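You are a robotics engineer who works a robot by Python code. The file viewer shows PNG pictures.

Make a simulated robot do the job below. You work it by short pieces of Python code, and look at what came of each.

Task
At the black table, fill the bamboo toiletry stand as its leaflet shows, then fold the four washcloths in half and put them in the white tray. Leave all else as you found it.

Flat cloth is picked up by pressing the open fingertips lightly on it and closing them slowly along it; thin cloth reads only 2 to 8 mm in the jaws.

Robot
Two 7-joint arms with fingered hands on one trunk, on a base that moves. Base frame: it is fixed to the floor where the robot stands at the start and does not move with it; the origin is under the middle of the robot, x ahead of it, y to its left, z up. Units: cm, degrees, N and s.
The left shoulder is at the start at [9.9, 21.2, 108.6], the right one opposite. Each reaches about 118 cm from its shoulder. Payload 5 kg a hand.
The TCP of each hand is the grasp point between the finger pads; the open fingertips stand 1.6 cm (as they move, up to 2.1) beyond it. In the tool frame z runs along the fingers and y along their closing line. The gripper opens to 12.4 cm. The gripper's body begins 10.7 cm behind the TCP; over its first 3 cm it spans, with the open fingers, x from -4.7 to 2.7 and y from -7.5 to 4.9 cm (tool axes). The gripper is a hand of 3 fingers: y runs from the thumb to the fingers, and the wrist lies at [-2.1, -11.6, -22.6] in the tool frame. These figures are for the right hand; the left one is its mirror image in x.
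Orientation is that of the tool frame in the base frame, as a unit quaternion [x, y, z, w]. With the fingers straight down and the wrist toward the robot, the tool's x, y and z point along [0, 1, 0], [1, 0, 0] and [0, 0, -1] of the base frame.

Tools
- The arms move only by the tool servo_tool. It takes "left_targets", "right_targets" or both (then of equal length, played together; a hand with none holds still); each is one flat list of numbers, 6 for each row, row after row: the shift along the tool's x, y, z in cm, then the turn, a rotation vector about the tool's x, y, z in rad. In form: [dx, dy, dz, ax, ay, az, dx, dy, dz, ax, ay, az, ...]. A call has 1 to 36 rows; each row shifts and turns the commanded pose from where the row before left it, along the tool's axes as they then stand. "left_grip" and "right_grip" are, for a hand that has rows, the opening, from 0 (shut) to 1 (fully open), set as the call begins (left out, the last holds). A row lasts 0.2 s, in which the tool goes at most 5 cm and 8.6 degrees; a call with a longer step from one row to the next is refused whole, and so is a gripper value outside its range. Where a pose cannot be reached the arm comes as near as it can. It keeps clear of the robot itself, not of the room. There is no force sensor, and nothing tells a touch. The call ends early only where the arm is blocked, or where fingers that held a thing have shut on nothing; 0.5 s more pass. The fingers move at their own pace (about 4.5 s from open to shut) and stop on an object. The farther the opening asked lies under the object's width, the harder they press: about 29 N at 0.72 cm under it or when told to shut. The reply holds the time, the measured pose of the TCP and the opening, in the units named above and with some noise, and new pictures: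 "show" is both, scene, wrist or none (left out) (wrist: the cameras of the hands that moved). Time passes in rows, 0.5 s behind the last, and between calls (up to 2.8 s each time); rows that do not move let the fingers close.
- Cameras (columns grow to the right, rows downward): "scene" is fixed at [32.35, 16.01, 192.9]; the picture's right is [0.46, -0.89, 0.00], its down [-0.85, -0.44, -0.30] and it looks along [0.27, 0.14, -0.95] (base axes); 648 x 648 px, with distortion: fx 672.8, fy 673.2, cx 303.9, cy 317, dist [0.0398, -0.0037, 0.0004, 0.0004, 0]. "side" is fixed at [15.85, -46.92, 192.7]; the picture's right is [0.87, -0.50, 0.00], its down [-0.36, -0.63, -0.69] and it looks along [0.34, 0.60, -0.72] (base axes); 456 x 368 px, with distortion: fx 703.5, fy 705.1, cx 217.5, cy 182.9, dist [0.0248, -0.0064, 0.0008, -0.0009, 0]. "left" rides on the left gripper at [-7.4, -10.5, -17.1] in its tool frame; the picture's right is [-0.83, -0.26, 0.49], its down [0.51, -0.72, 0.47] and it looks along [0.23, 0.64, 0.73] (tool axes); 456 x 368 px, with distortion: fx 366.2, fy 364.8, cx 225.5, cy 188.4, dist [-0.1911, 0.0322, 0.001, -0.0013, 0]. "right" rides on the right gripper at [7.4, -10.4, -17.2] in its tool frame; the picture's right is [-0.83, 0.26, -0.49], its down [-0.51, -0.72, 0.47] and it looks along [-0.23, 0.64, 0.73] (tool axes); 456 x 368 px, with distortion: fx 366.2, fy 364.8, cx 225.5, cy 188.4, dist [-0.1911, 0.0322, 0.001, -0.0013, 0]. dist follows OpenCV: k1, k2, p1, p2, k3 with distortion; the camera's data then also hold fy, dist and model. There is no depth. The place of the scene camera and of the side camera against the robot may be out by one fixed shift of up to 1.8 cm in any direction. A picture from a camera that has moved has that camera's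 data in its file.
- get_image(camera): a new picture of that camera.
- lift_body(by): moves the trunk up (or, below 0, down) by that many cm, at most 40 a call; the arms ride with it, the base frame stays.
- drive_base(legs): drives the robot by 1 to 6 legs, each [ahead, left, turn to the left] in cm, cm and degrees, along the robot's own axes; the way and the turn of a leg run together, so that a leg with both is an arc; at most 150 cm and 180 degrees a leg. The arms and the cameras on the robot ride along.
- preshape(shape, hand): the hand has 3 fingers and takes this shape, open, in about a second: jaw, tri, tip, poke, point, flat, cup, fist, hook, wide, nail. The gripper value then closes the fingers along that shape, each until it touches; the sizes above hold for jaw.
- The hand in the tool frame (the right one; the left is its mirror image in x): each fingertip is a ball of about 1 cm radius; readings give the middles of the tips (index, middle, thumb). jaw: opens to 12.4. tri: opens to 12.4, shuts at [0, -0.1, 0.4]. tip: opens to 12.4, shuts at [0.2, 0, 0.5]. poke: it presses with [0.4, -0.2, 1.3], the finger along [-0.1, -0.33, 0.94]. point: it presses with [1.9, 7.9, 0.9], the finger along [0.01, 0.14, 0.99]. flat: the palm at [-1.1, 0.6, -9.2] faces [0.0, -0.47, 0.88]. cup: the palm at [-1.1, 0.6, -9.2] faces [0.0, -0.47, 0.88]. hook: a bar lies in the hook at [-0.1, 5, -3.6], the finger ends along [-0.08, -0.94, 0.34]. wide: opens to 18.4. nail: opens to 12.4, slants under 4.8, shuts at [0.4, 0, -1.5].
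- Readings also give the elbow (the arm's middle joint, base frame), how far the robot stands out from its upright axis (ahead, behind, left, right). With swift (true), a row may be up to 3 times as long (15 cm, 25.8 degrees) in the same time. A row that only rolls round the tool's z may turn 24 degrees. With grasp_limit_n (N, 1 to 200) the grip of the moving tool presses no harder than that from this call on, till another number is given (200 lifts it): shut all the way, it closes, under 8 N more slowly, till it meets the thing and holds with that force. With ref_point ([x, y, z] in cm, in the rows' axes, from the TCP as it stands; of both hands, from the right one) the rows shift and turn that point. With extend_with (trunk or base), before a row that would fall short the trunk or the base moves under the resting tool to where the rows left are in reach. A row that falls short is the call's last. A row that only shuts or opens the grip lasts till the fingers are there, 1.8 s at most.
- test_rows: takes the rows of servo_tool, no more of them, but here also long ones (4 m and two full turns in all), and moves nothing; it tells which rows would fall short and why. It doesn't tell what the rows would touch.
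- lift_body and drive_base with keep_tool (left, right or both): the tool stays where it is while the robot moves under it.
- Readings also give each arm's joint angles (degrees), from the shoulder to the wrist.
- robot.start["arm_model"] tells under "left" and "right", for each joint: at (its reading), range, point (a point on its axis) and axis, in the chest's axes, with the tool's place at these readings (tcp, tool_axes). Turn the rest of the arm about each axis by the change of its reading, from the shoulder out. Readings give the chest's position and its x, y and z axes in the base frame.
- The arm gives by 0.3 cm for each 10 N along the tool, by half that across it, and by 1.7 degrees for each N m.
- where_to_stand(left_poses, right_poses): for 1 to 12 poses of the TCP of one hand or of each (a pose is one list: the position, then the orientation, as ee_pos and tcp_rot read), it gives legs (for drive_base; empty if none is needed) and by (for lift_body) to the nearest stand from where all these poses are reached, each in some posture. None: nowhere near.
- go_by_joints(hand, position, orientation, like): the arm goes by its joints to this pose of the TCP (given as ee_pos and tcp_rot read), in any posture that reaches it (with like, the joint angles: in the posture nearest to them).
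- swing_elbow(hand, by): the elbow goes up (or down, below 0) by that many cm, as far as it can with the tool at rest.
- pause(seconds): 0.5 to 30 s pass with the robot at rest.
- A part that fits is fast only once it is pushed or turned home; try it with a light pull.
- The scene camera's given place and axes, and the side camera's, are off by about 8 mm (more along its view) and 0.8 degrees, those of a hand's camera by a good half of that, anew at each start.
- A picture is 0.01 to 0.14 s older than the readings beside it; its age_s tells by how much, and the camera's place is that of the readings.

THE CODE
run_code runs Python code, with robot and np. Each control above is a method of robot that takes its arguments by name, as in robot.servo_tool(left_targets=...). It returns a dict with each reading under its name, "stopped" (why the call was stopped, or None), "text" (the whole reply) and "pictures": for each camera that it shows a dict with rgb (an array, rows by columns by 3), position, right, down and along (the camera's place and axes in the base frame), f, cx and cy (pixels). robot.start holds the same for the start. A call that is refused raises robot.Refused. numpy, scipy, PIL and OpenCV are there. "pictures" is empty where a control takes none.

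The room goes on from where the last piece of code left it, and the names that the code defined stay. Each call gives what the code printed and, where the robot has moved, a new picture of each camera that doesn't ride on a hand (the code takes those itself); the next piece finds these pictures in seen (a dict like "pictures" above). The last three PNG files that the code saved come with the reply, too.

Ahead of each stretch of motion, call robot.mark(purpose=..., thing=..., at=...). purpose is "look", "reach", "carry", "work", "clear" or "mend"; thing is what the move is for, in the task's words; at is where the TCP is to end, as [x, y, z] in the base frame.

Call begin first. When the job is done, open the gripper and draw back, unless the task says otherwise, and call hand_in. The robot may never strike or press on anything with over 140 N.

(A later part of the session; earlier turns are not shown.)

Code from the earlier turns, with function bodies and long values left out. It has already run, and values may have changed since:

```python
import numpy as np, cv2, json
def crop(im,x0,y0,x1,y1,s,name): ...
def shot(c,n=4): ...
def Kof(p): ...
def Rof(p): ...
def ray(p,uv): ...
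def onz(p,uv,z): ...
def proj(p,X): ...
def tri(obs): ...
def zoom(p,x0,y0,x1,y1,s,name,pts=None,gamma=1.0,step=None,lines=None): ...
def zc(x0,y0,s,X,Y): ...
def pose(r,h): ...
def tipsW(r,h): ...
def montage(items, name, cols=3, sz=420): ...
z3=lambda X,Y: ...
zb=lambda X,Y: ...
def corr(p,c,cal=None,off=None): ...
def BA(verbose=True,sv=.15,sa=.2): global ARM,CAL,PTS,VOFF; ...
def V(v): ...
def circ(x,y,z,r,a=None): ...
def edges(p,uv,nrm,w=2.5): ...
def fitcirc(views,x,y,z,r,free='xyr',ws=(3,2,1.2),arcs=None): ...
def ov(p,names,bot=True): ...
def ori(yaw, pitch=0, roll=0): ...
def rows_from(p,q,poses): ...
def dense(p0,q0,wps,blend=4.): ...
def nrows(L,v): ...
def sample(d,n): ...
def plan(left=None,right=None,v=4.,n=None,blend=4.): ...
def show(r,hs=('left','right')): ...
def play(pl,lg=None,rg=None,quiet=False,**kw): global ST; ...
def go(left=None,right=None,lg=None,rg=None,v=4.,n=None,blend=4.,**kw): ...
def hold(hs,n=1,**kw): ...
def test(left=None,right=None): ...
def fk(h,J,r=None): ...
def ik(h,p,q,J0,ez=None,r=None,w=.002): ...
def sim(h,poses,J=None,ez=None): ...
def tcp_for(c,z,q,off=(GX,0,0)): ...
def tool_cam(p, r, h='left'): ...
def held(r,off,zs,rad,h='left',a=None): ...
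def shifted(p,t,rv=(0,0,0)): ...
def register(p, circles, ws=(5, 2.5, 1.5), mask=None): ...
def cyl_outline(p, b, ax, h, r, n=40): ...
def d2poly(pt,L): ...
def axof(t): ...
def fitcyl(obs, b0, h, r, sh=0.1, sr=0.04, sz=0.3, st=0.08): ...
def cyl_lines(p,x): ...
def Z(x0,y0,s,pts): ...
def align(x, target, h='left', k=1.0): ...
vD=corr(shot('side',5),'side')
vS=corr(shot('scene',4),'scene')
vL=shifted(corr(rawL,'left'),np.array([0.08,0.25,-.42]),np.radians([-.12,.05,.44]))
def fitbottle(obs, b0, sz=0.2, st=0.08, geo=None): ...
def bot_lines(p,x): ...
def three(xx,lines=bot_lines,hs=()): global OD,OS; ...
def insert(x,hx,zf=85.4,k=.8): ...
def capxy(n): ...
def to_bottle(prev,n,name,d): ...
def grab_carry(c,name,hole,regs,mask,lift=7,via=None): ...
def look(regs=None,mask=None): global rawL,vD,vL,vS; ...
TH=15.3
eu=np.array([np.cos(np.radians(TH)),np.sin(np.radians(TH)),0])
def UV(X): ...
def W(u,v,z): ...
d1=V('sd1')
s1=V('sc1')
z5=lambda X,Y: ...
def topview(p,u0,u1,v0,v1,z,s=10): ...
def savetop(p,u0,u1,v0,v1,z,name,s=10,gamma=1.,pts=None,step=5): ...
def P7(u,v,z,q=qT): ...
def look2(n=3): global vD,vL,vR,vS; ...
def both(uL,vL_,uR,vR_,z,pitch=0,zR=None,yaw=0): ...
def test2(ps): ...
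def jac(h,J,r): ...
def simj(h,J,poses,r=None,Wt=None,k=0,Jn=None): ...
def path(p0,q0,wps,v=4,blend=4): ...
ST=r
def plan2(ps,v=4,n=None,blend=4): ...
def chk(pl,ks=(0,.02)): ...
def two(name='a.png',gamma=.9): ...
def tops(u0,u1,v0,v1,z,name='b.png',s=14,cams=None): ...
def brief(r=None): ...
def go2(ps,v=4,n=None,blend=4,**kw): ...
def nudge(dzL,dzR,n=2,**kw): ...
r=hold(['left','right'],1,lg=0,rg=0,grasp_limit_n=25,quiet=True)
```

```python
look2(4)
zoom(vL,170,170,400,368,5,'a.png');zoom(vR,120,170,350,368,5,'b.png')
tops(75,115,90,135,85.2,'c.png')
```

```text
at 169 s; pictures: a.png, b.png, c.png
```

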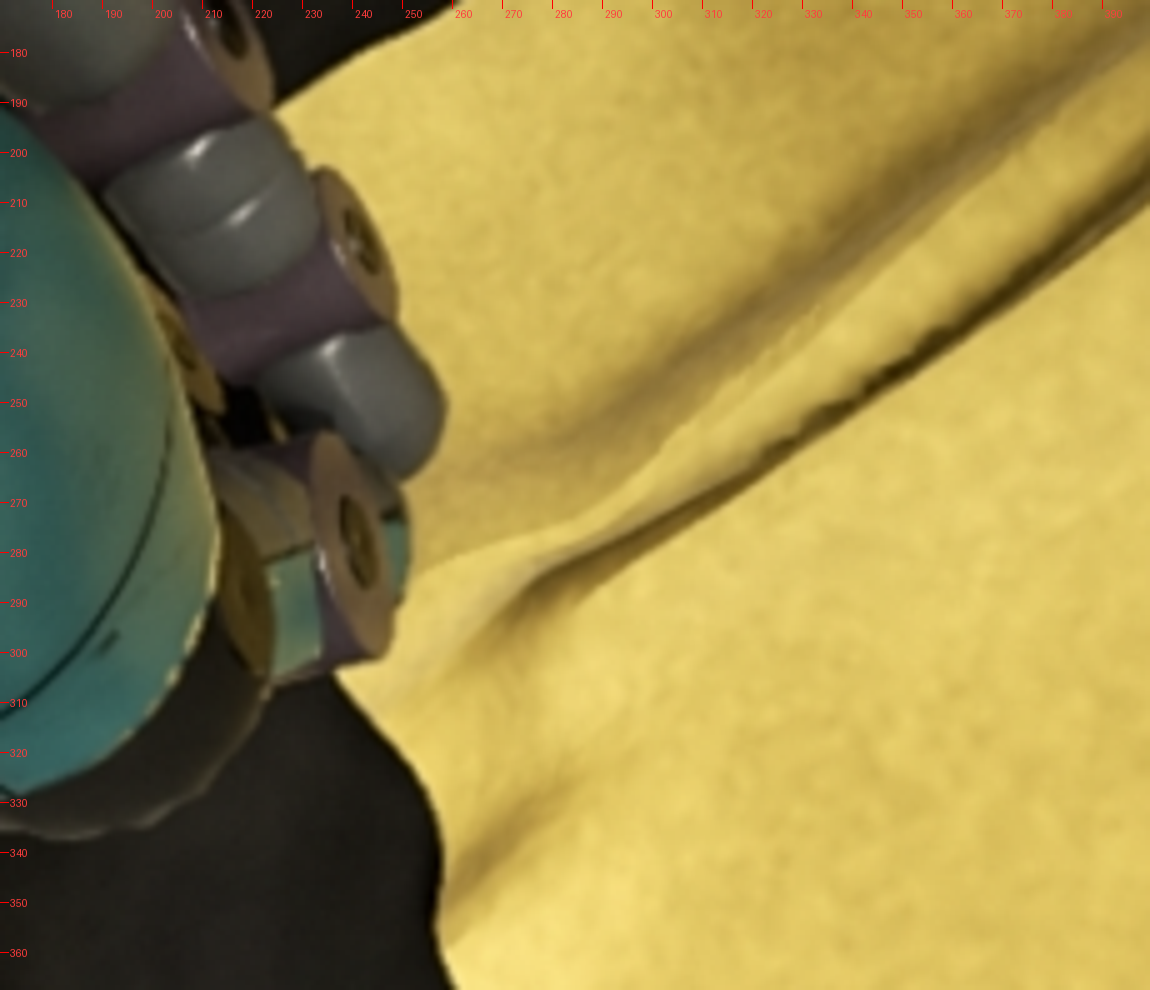

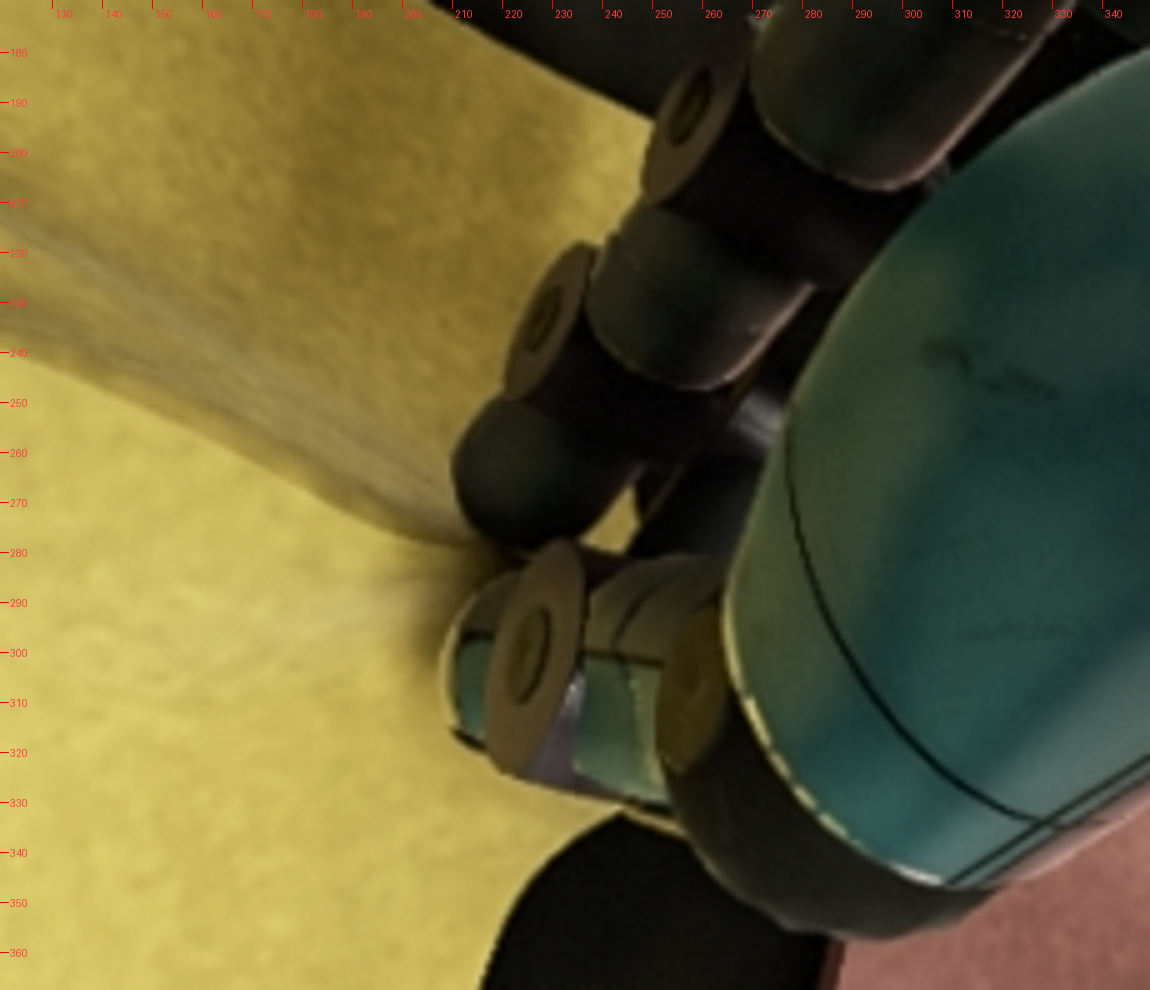

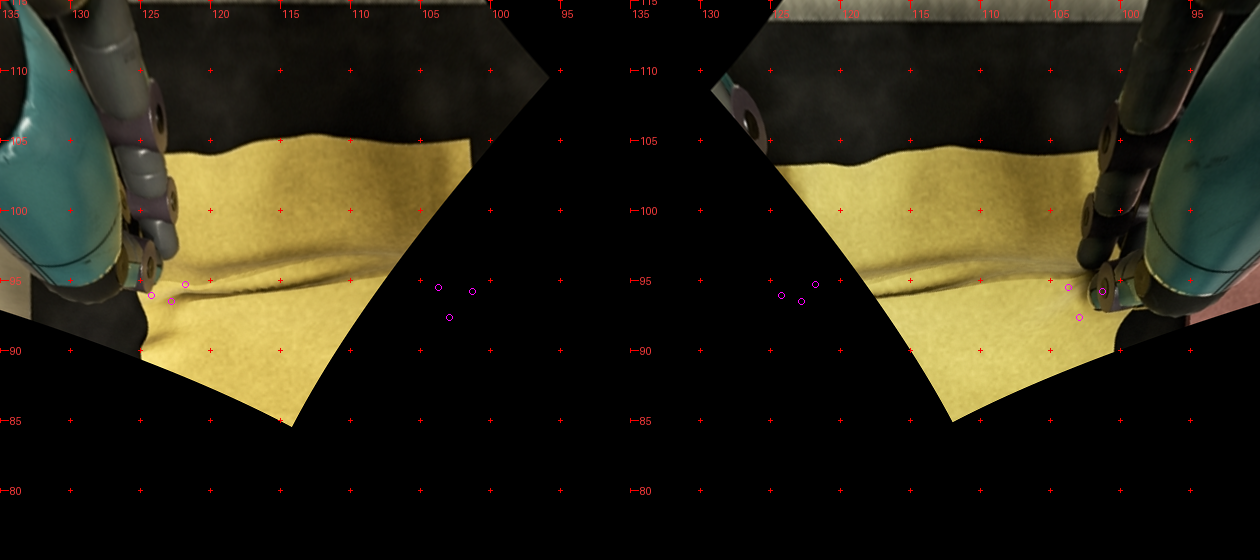

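```python
robot.mark(purpose='mend',thing='yellow washcloth (pinch the left end again)',at=[float(x) for x in W(94.2,121.9,86.6)])
qT=ori(TH)
pl=plan(left=[(W(94.2,121.9,89.5),qT)],n=7)['left']+plan(left=[(W(94.2,121.9,86.2),qT)],n=1)['left'][:0]
d=dense(W(94.2,121.9,89.5),qT,[(W(94.2,121.9,86.2),qT)]);pl+=sample(d,5)
r=play({'left':pl},lg=5.4,quiet=True);brief(r)
look2(2);zoom(vL,170,170,400,368,4,'a.png')
```

```text
left uvz [ 94.1  121.83] 86.57 errz 0.37 rot [ 0.  -0.3 -0.1] w 5.39 tips [[-0.82, 3.58, 0.52], [1.65, 3.75, 0.51], [-0.02, -3.77, 0.33]] elbow [ 38. 124.] 108.2 J [ 40.  40. -21.  70.  43. -57.   3.]
right uvz [ 94.33 102.91] 90.01 errz 0.31 rot [-0.2 -0.3 -0.2] w 0.0 tips [[0.77, 0.09, 0.43], [-1.68, -0.17, 0.25], [-0.01, -2.04, 0.35]] elbow [58. 65.] 121.09 J [ 76. -13. -88.  45.  35. -64.  71.]
at 172 s; pictures: scene, side, a.png
```

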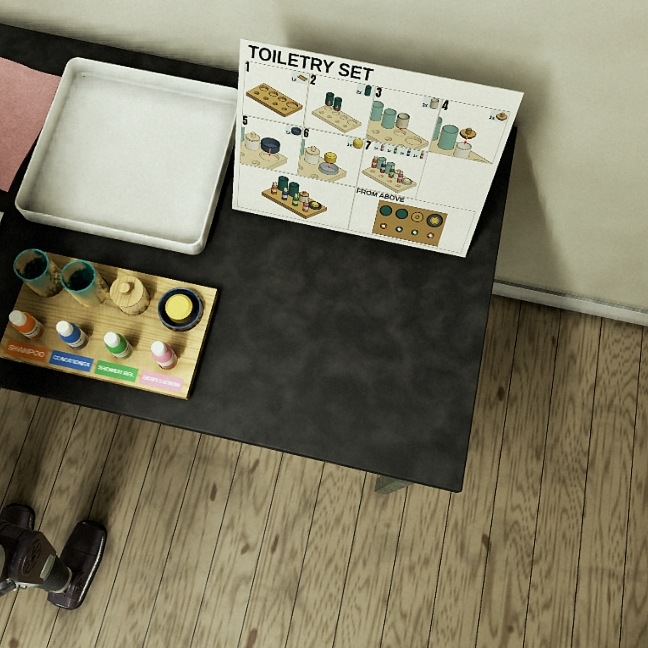

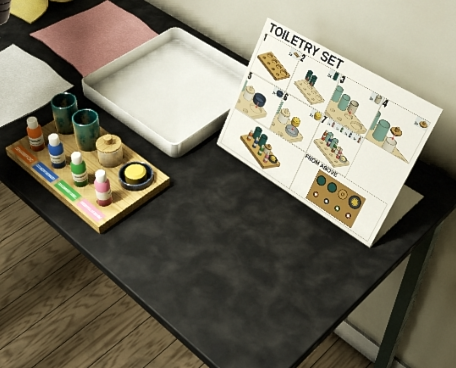

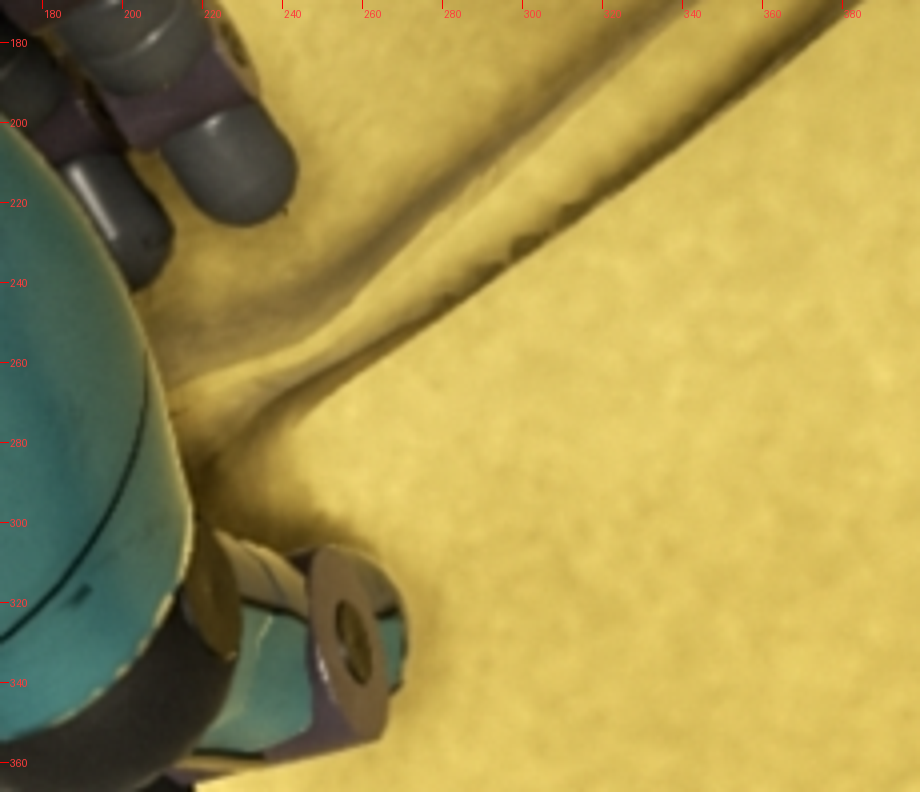

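```python
r=hold(['left'],1,lg=0,grasp_limit_n=7,quiet=True);brief(r);print(r['time'])
look2(2);zoom(vL,170,170,400,368,4,'a.png')
```

```text
left uvz [ 94.07 121.82] 86.57 errz 0.37 rot [-0.  -0.3 -0.1] w 0.0 tips [[-0.9, 0.7, 0.55], [1.6, 0.72, 0.49], [-0.15, -1.89, 0.47]] elbow [ 38. 124.] 108.11 J [ 40.  40. -21.  71.  43. -57.   3.]
right uvz [ 94.32 102.92] 90.01 errz 0.31 rot [-0.2 -0.3 -0.2] w 0.0 tips [[0.77, 0.09, 0.43], [-1.68, -0.17, 0.25], [-0.01, -2.04, 0.35]] elbow [58. 65.] 121.1 J [ 76. -13. -88.  45.  35. -64.  71.]
175.2
at 175 s; pictures: scene, side, a.png
```

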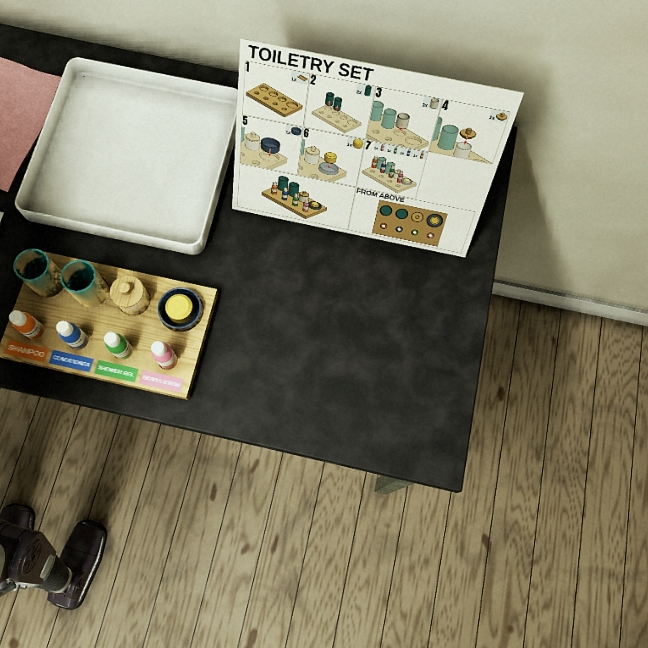

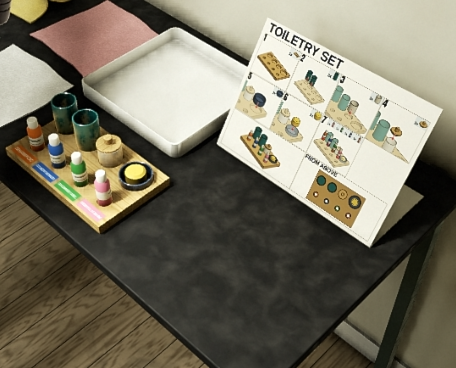

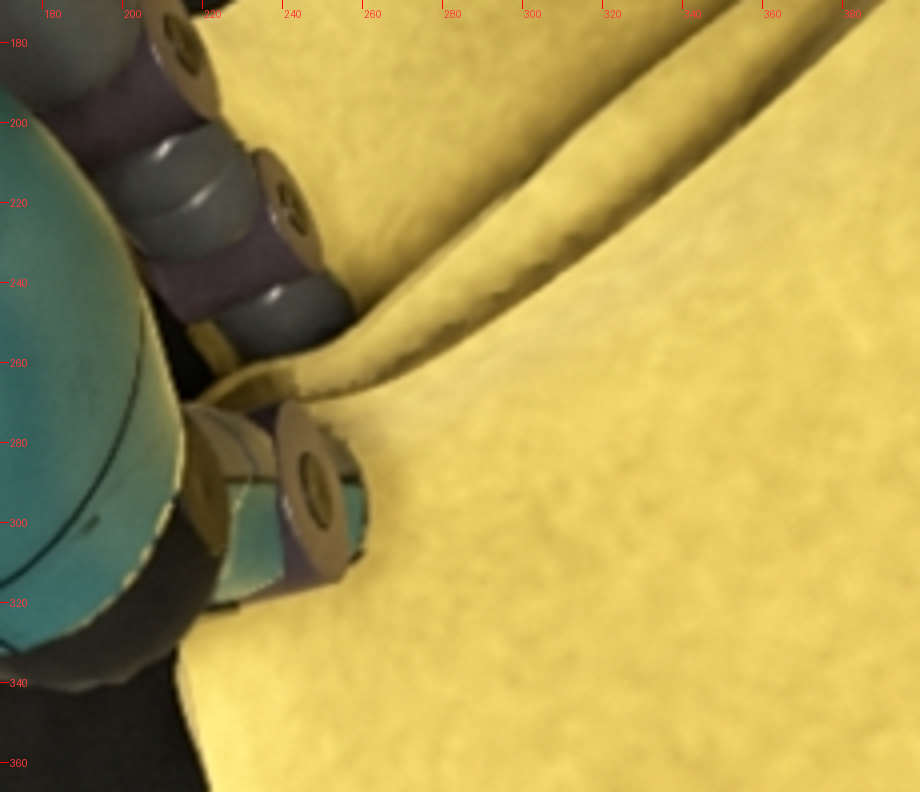

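```python
robot.mark(purpose='work',thing='yellow washcloth (fold in half)',at=[float(x) for x in W(94.2,122,102.3)])
pl=plan(left=[(W(94.2,122.0,93),qT),(W(94.2,122.2,102.3),qT)],right=[(W(94.3,103.1,92.2),qT),(W(94.3,103.1,101.5),qT)],n=12)
r=play(pl,quiet=True,grasp_limit_n=13);brief(r)
look2(3);two()
```

```text
left uvz [ 94.06 122.12] 102.63 errz 0.33 rot [ 0.  -0.3 -0.1] w 0.0 tips [[-0.9, 0.39, 0.52], [1.52, 0.45, 0.53], [-0.15, -1.89, 0.47]] elbow [ 40. 127.] 113.38 J [ 48.  46. -20.  80.  46. -71.   7.]
right uvz [ 94.26 103.03] 101.79 errz 0.29 rot [-0.2 -0.3 -0.2] w 0.0 tips [[0.71, 0.21, 0.34], [-1.63, -0.09, 0.35], [-0.1, -1.92, 0.43]] elbow [60. 63.] 126.5 J [ 84. -10. -84.  55.  39. -74.  70.]
at 179 s; pictures: scene, side, a.png
```

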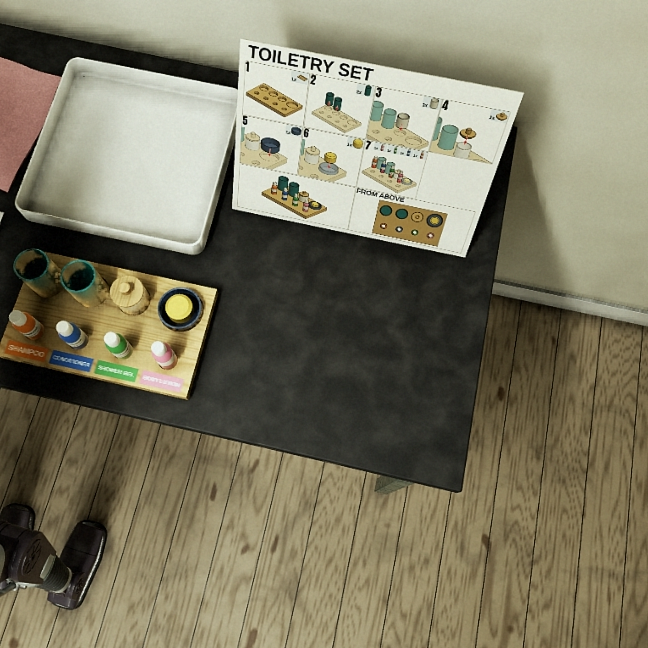

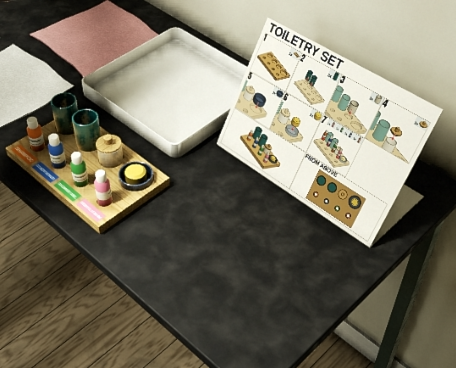

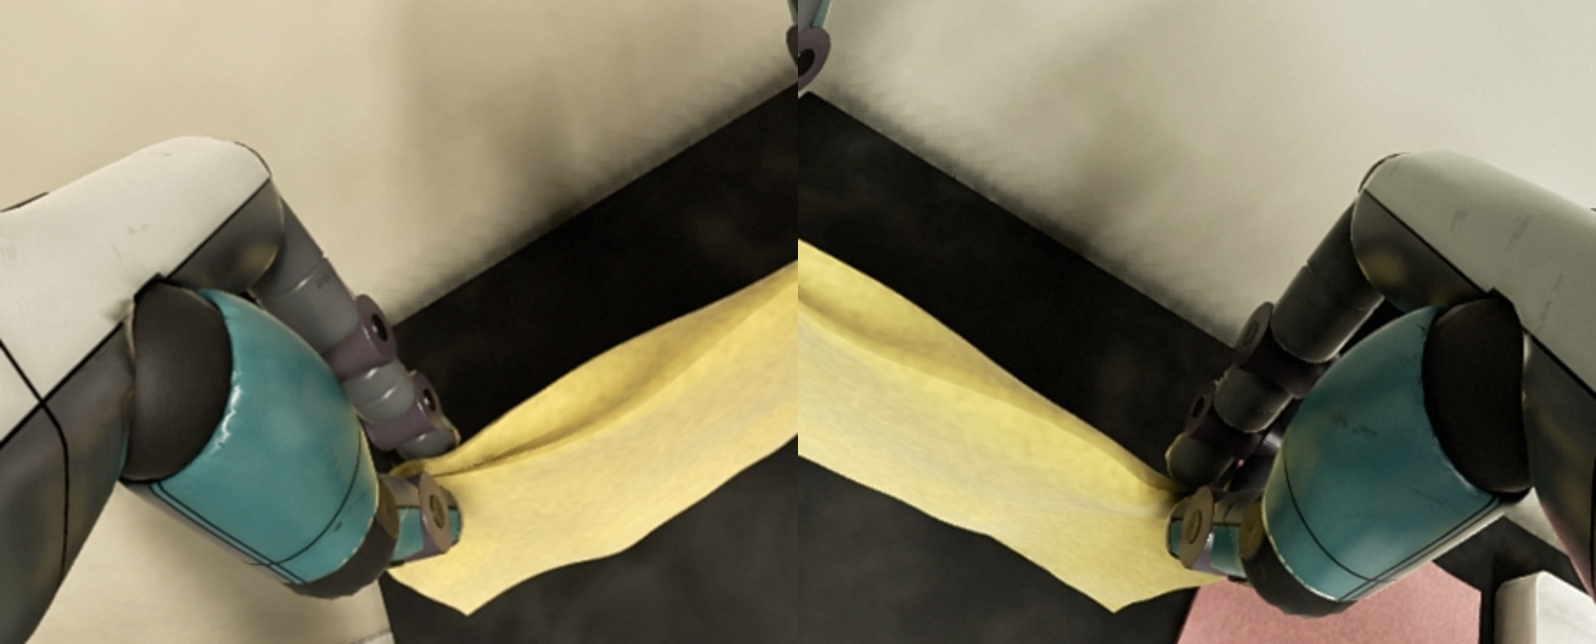

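```python
def onu(p,uv,u):
    d=ray(p,uv)[0];o=np.array(p['position']);t=(u-o@eu)/(d@eu);X=o+t*d;return np.r_[UV(X),X[2]].round(1)
for u in(92.5,93,93.5,94): print(onu(vL,(468/1.75,614/1.75),u),onu(vR,(317/1.75,612/1.75),u))
DZ=-.8
def B(u,vc,z,pitch=0,half=9.55,du=0): return both(u,vc+half,u+du,vc-half,z,pitch,zR=z+DZ)
pl=plan2([B(96,75,103),B(104.5,50,102.5),B(104.5,50,99.5)],v=3.2,blend=8);chk(pl)
pl2={h:pl[h]+path(*pl[h][-1],[x[k] for x in [B(104,50,96.5),B(96,50,88,15)]]) for k,h in enumerate(('left','right'))}
for h in pl2:
    for k in(0,.02):
        o=simj(h,ST[h+'_joint angles'],pl2[h],k=k);print(h,k,o[-1][0].round(0),round(o[-1][1],2),UV(o[-1][2][3]).round(0),o[-1][2][3][2].round(0))
```

```text
[ 92.5 126.9  88.3] [92.5 99.9 87.8]
[ 93.  127.5  86.5] [93.  99.2 86. ]
[ 93.5 128.2  84.7] [93.5 98.6 84.2]
[ 94.  128.8  82.9] [94.  97.9 82.4]
24 every row is in reach
left 
left 0 end J [ 67.  -4. -45.  53.  13. -73.  40.] err 0.0 end elbow [57. 87.] 116.0 lowest [ 49. 112.] 109.0
left 0.02 end J [ 66.  -6. -41.  53.  10. -73.  37.] err 0.0 end elbow [57. 86.] 115.0 lowest [ 50. 109.] 109.0
right 0 end J [ 80.  41. -79.  67.  59. -51.  34.] err 0.0 end elbow [52. 22.] 127.0 lowest [61. 45.] 126.0
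right 0.02 end J [ 67.  37. -54.  67.  47. -61.  25.] err 0.0 end elbow [51. 25.] 119.0 lowest [51. 25.] 119.0
left 0 [ 49.   4. -53.  74.  -7. -65.  55.] 0.0 [49. 94.] 103.0
left 0.02 [ 46.   1. -46.  74. -11. -64.  50.] 0.0 [47. 91.] 101.0
right 0 [ 63.  50. -78.  86.  21. -38.  65.] 0.0 [43. 16.] 119.0
right 0.02 [ 44.  44. -47.  86.  22. -44.  43.] 0.0 [39. 20.] 110.0
at 179 s; pictures: scene, side
```

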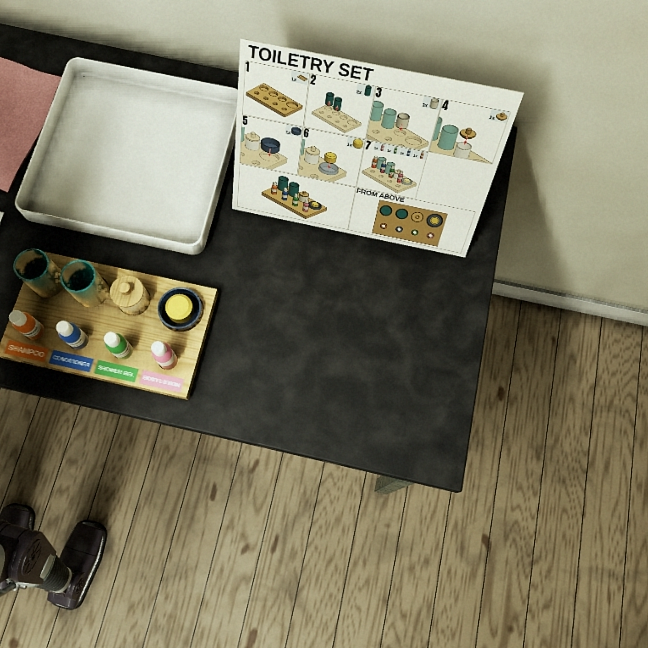

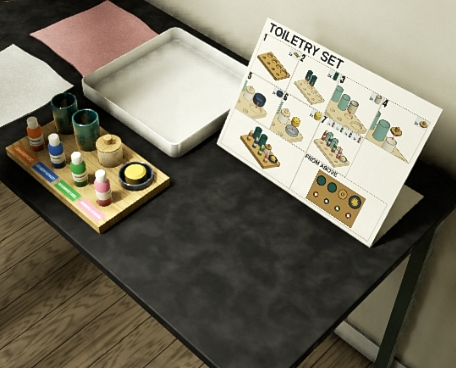

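```python
robot.mark(purpose='carry',thing='yellow washcloth',at=[float(x) for x in W(95,59.5,88)])
pl=plan2([B(96,75,103),B(104,50,102.5),B(104,50,99)],v=3.2,blend=8)
r=play(pl,quiet=True);brief(r)
look2(3);two()
zoom(vS,0,20,260,280,4,'b.png');zoom(vD,60,0,300,180,5,'c.png')
```

```text
left uvz [103.64  59.41] 99.4 errz 0.4 rot [ 0.3 -0.  -0.1] w 0.0 tips [[-0.9, 0.39, 0.52], [1.5, 0.41, 0.53], [-0.15, -1.89, 0.47]] elbow [58. 89.] 116.71 J [ 69.  -1. -53.  56.  19. -73.  44.]
right uvz [103.87  40.26] 98.85 errz 0.65 rot [-0.1 -0.5 -0.2] w 0.0 tips [[0.71, 0.21, 0.34], [-1.63, -0.09, 0.35], [-0.1, -1.92, 0.43]] elbow [51. 22.] 126.69 J [ 80.  42. -80.  69.  58. -51.  35.]
at 184 s; pictures: scene, side, a.png, b.png, c.png
```

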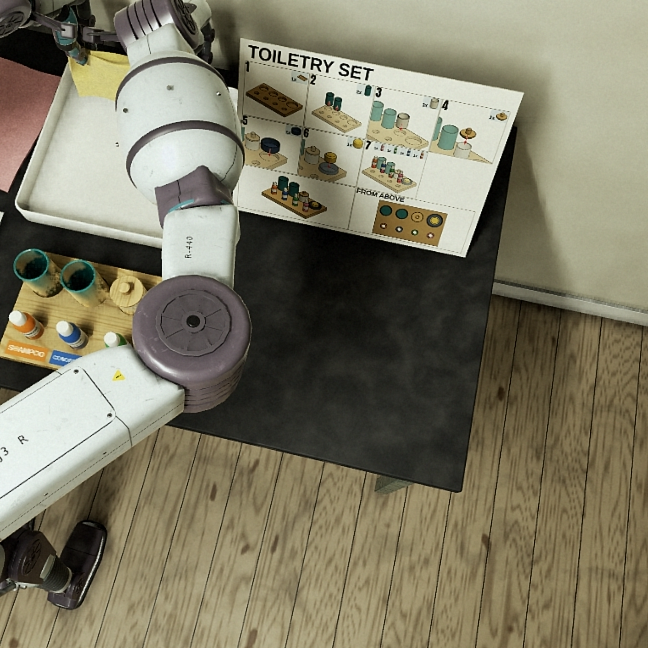

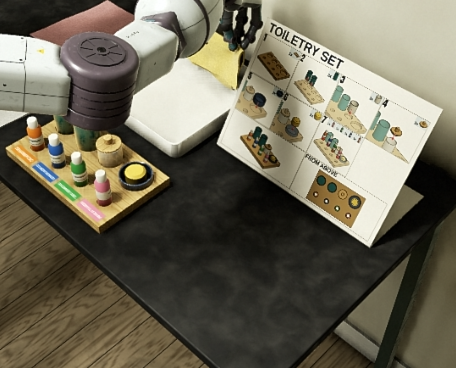

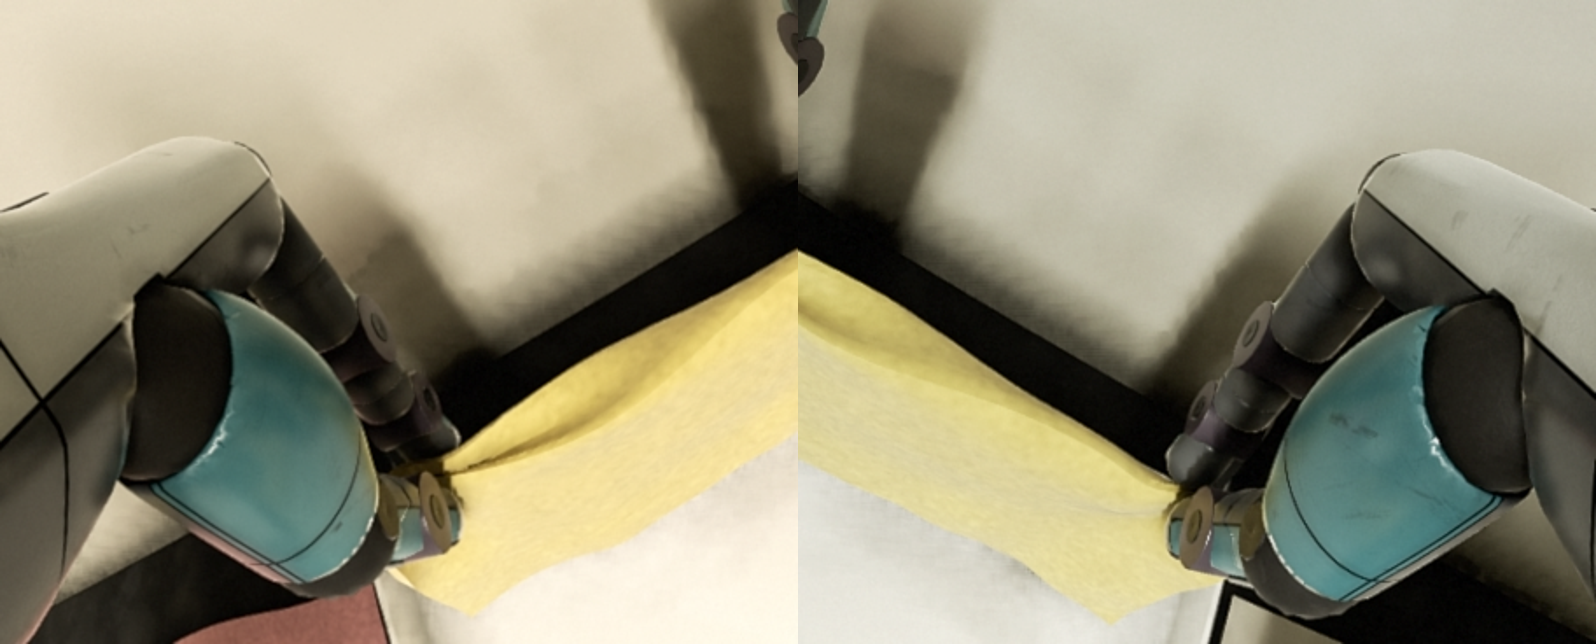

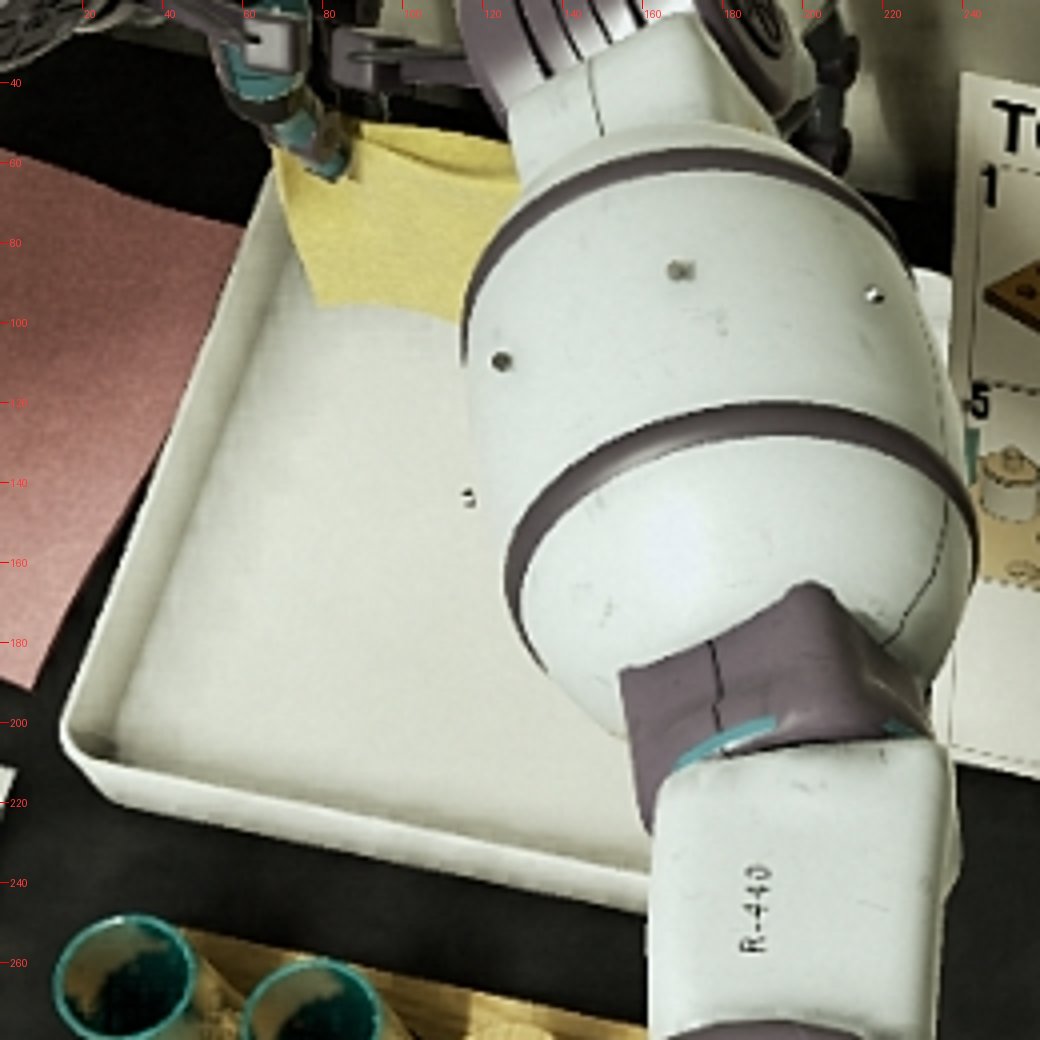

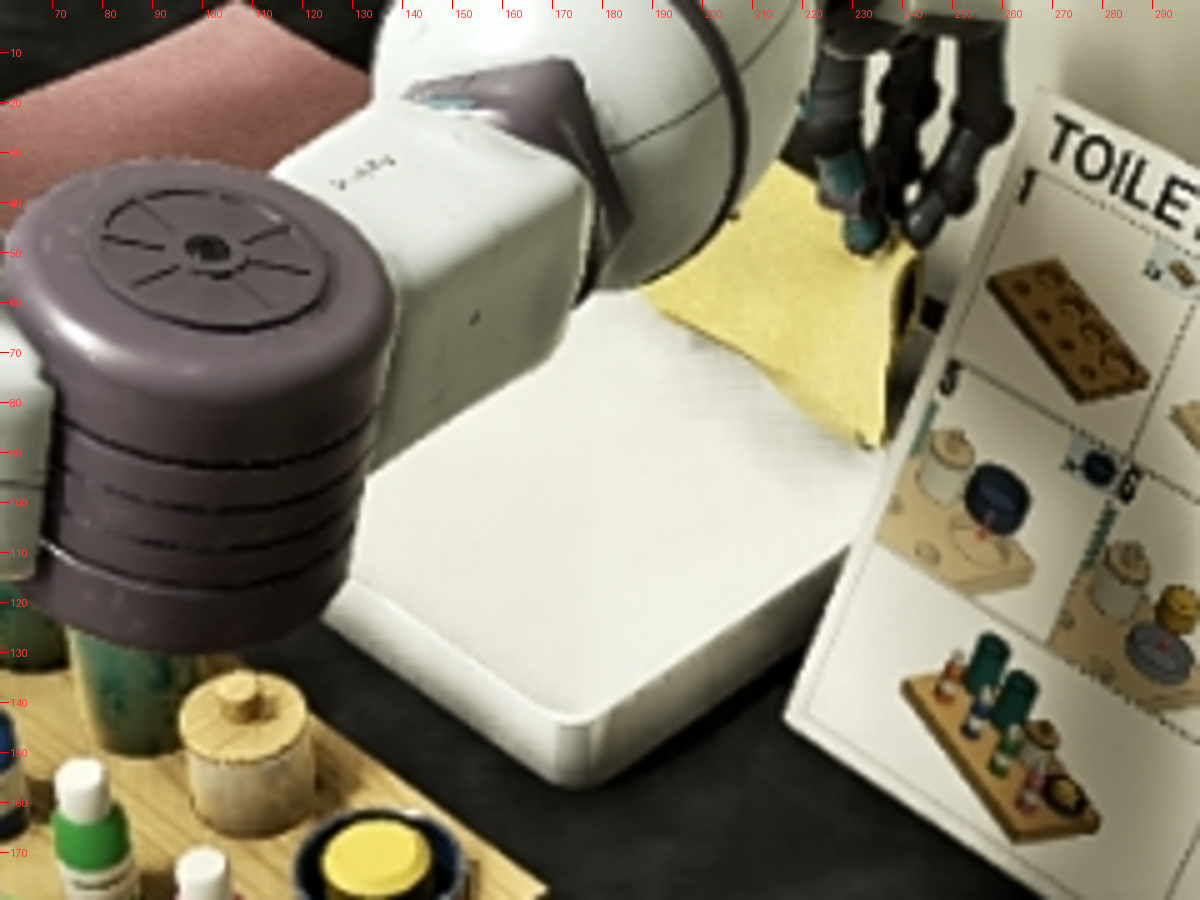

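```python
def triuv(o):
    X,e=tri(o);print(UV(X).round(1),X[2].round(1),e);return X
triuv([(vS,zc(0,20,4,318,305)),(vL,(474/1.75,614/1.75))])
triuv([(vD,zc(60,0,5,872,448)),(vR,(315/1.75,623/1.75))])
zoom(vD,200,20,260,105,12,'a.png',gamma=.8)
# tray floor height from the inner corner seen by scene and side cameras earlier
triuv([(s1,(196,243)),(d1,zc(0,0,5,866,718))]);triuv([(s1,(76,58)),(d1,zc(0,0,5,872,137))])
```

```text
[101.3  63.1] 87.2 [array([-0.4,  0. ]), array([ 0.6, -0.6])]
[100.7  38.3] 88.0 [array([ 0.4, -0.2]), array([-1.2,  1. ])]
[77.1 34.1] 89.1 [array([-0.7,  0.8]), array([ 0.8, -0.3])]
[106.5  64.6] 90.2 [array([-1.5,  2. ]), array([ 1.6, -0.7])]
at 184 s; pictures: a.png
```

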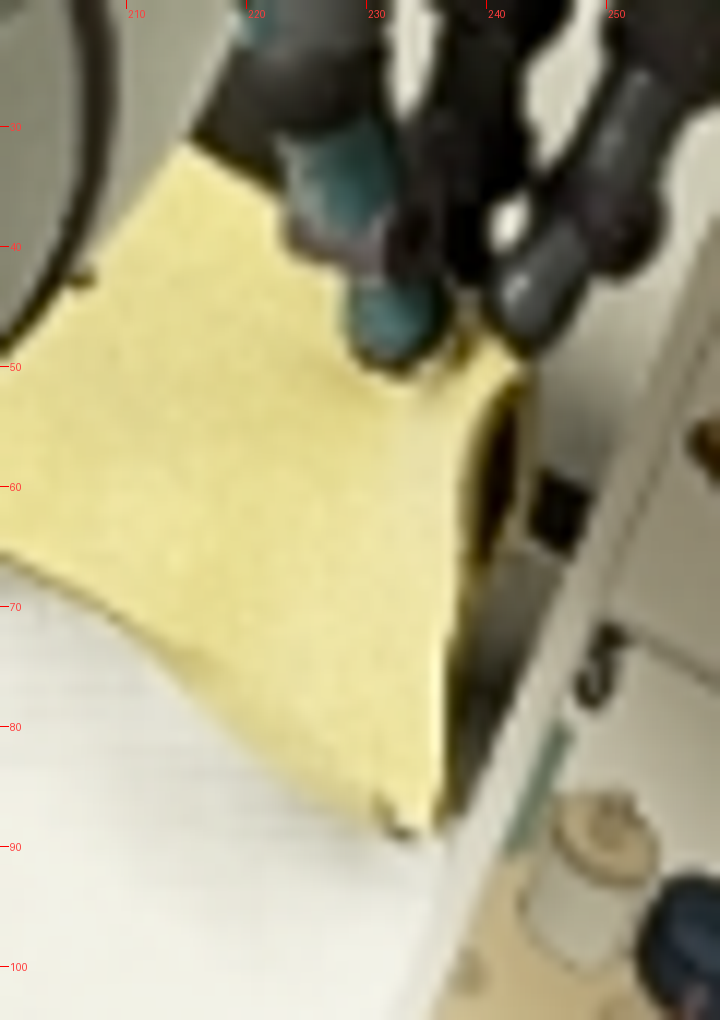

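```python
pl=plan2([B(106.6,49.6,98.2,15)],n=6);chk(pl,ks=())
r=play(pl,quiet=True);brief(r)
look2(2);two();zoom(vD,160,10,280,120,8,'b.png',gamma=.8);zoom(vS,30,20,200,160,5,'c.png')
```

```text
6 every row is in reach
left 
left uvz [106.2  59. ] 98.59 errz 0.39 rot [ 0.1  0.  -0.4] w 0.0 tips [[-0.9, 0.51, 0.67], [1.5, 0.49, 0.51], [-0.08, -1.84, 0.44]] elbow [57. 91.] 113.81 J [ 65.   1. -56.  60.   6. -62.  53.]
right uvz [106.49  39.92] 98.05 errz 0.65 rot [-0.1 -0.4 -0.2] w 0.0 tips [[0.67, 0.23, 0.5], [-1.69, 0.02, 0.41], [-0.1, -1.92, 0.43]] elbow [49. 20.] 123.9 J [ 74.  44. -77.  73.  38. -39.  48.]
at 186 s; pictures: scene, side, a.png, b.png, c.png
```

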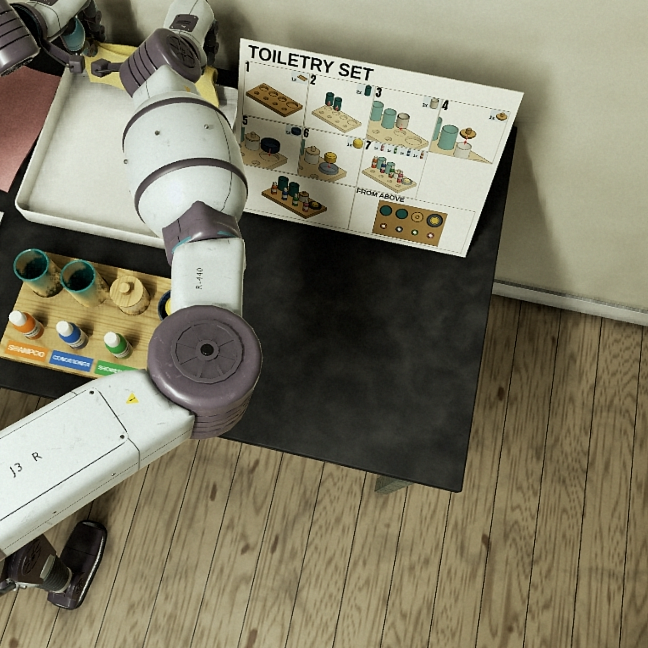

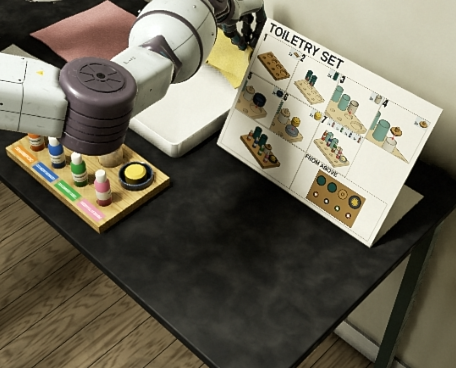

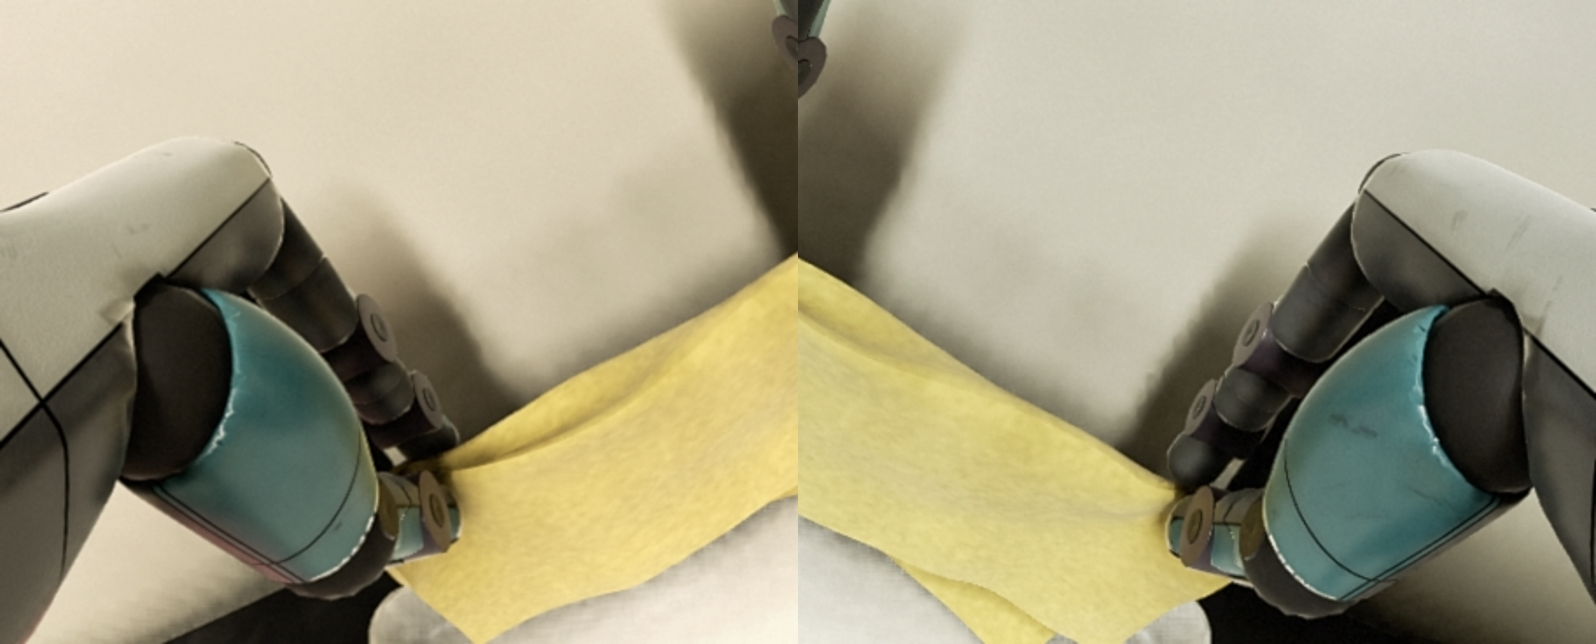

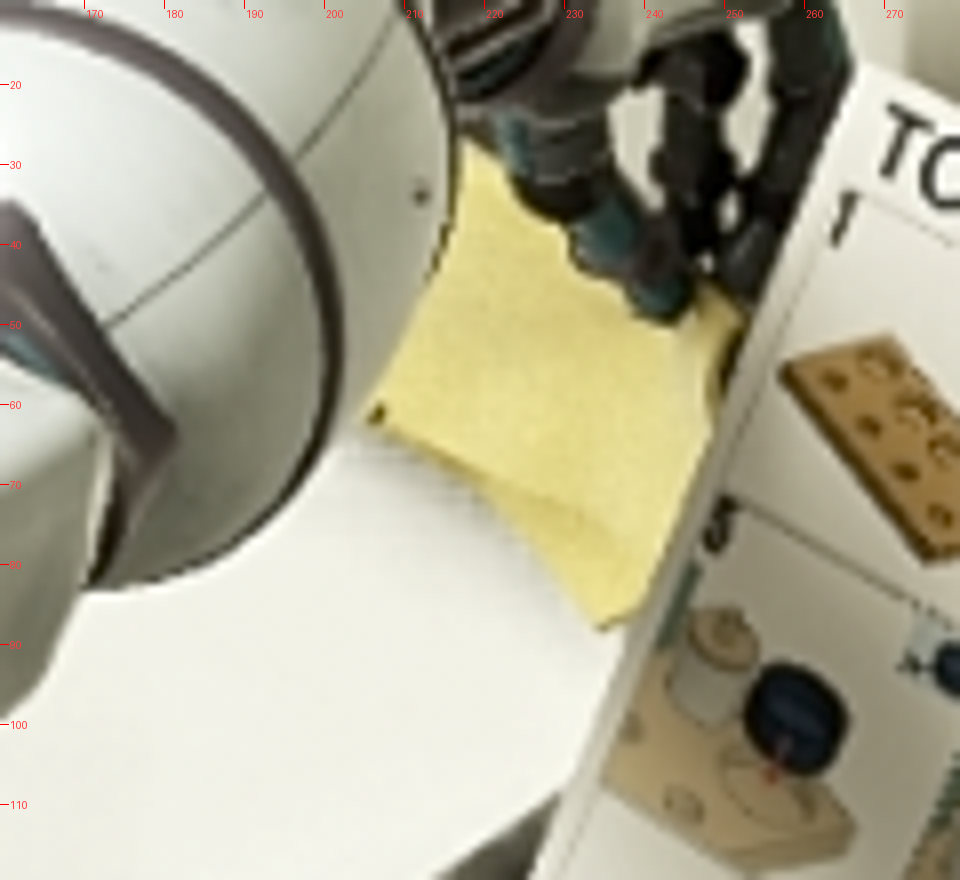

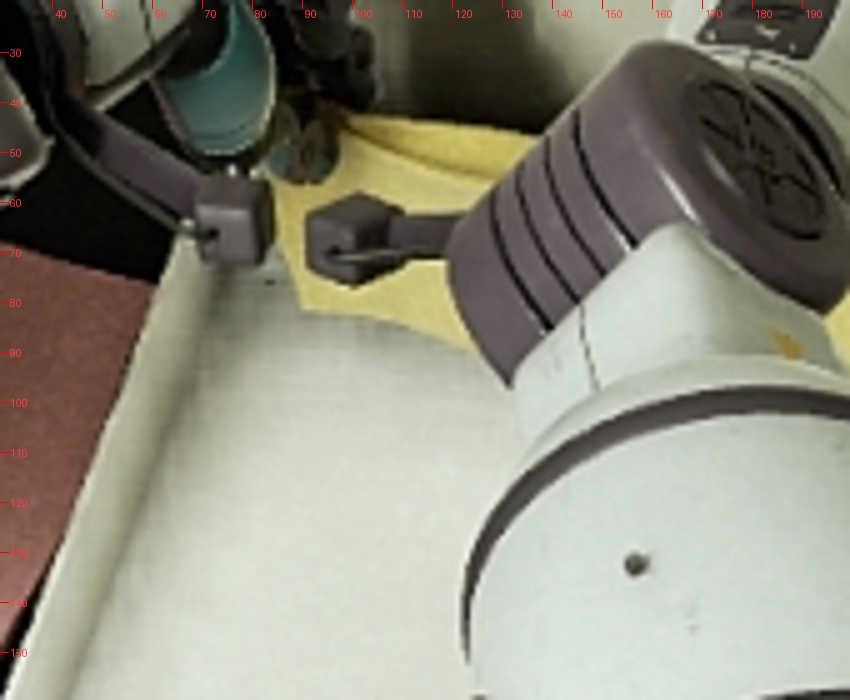

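```python
a=triuv([(vD,zc(160,10,8,602,630)),(vR,(241/1.75,652/1.75))])
b=triuv([(vD,zc(160,10,8,655,575)),(vR,(317/1.75,650/1.75))])
c=triuv([(vS,zc(30,20,5,302,308)),(vL,(482/1.75,646/1.75))])
tR=tipsW(ST,'right');tL=tipsW(ST,'left')
pr=(tR[0]+tR[2])/2+[0,0,.4];pl_=(tL[0]+tL[2])/2
print(np.linalg.norm(a-pr),np.linalg.norm(b-pr),np.linalg.norm(c-pl_))
zoom(vR,0,220,260,368,4,'a.png',gamma=1.3)
```

```text
[103.8  40.5] 85.6 [array([ 1.5, -1.1]), array([-4.4,  4.6])]
[103.6  38.5] 88.8 [array([ 1.2, -1.1]), array([-3.6,  4.3])]
[105.6  62.8] 85.9 [array([-0.2,  0.1]), array([ 0.2, -0.4])]
12.367636778271603 9.347806514453552 12.722252418682825
at 186 s; pictures: a.png
```

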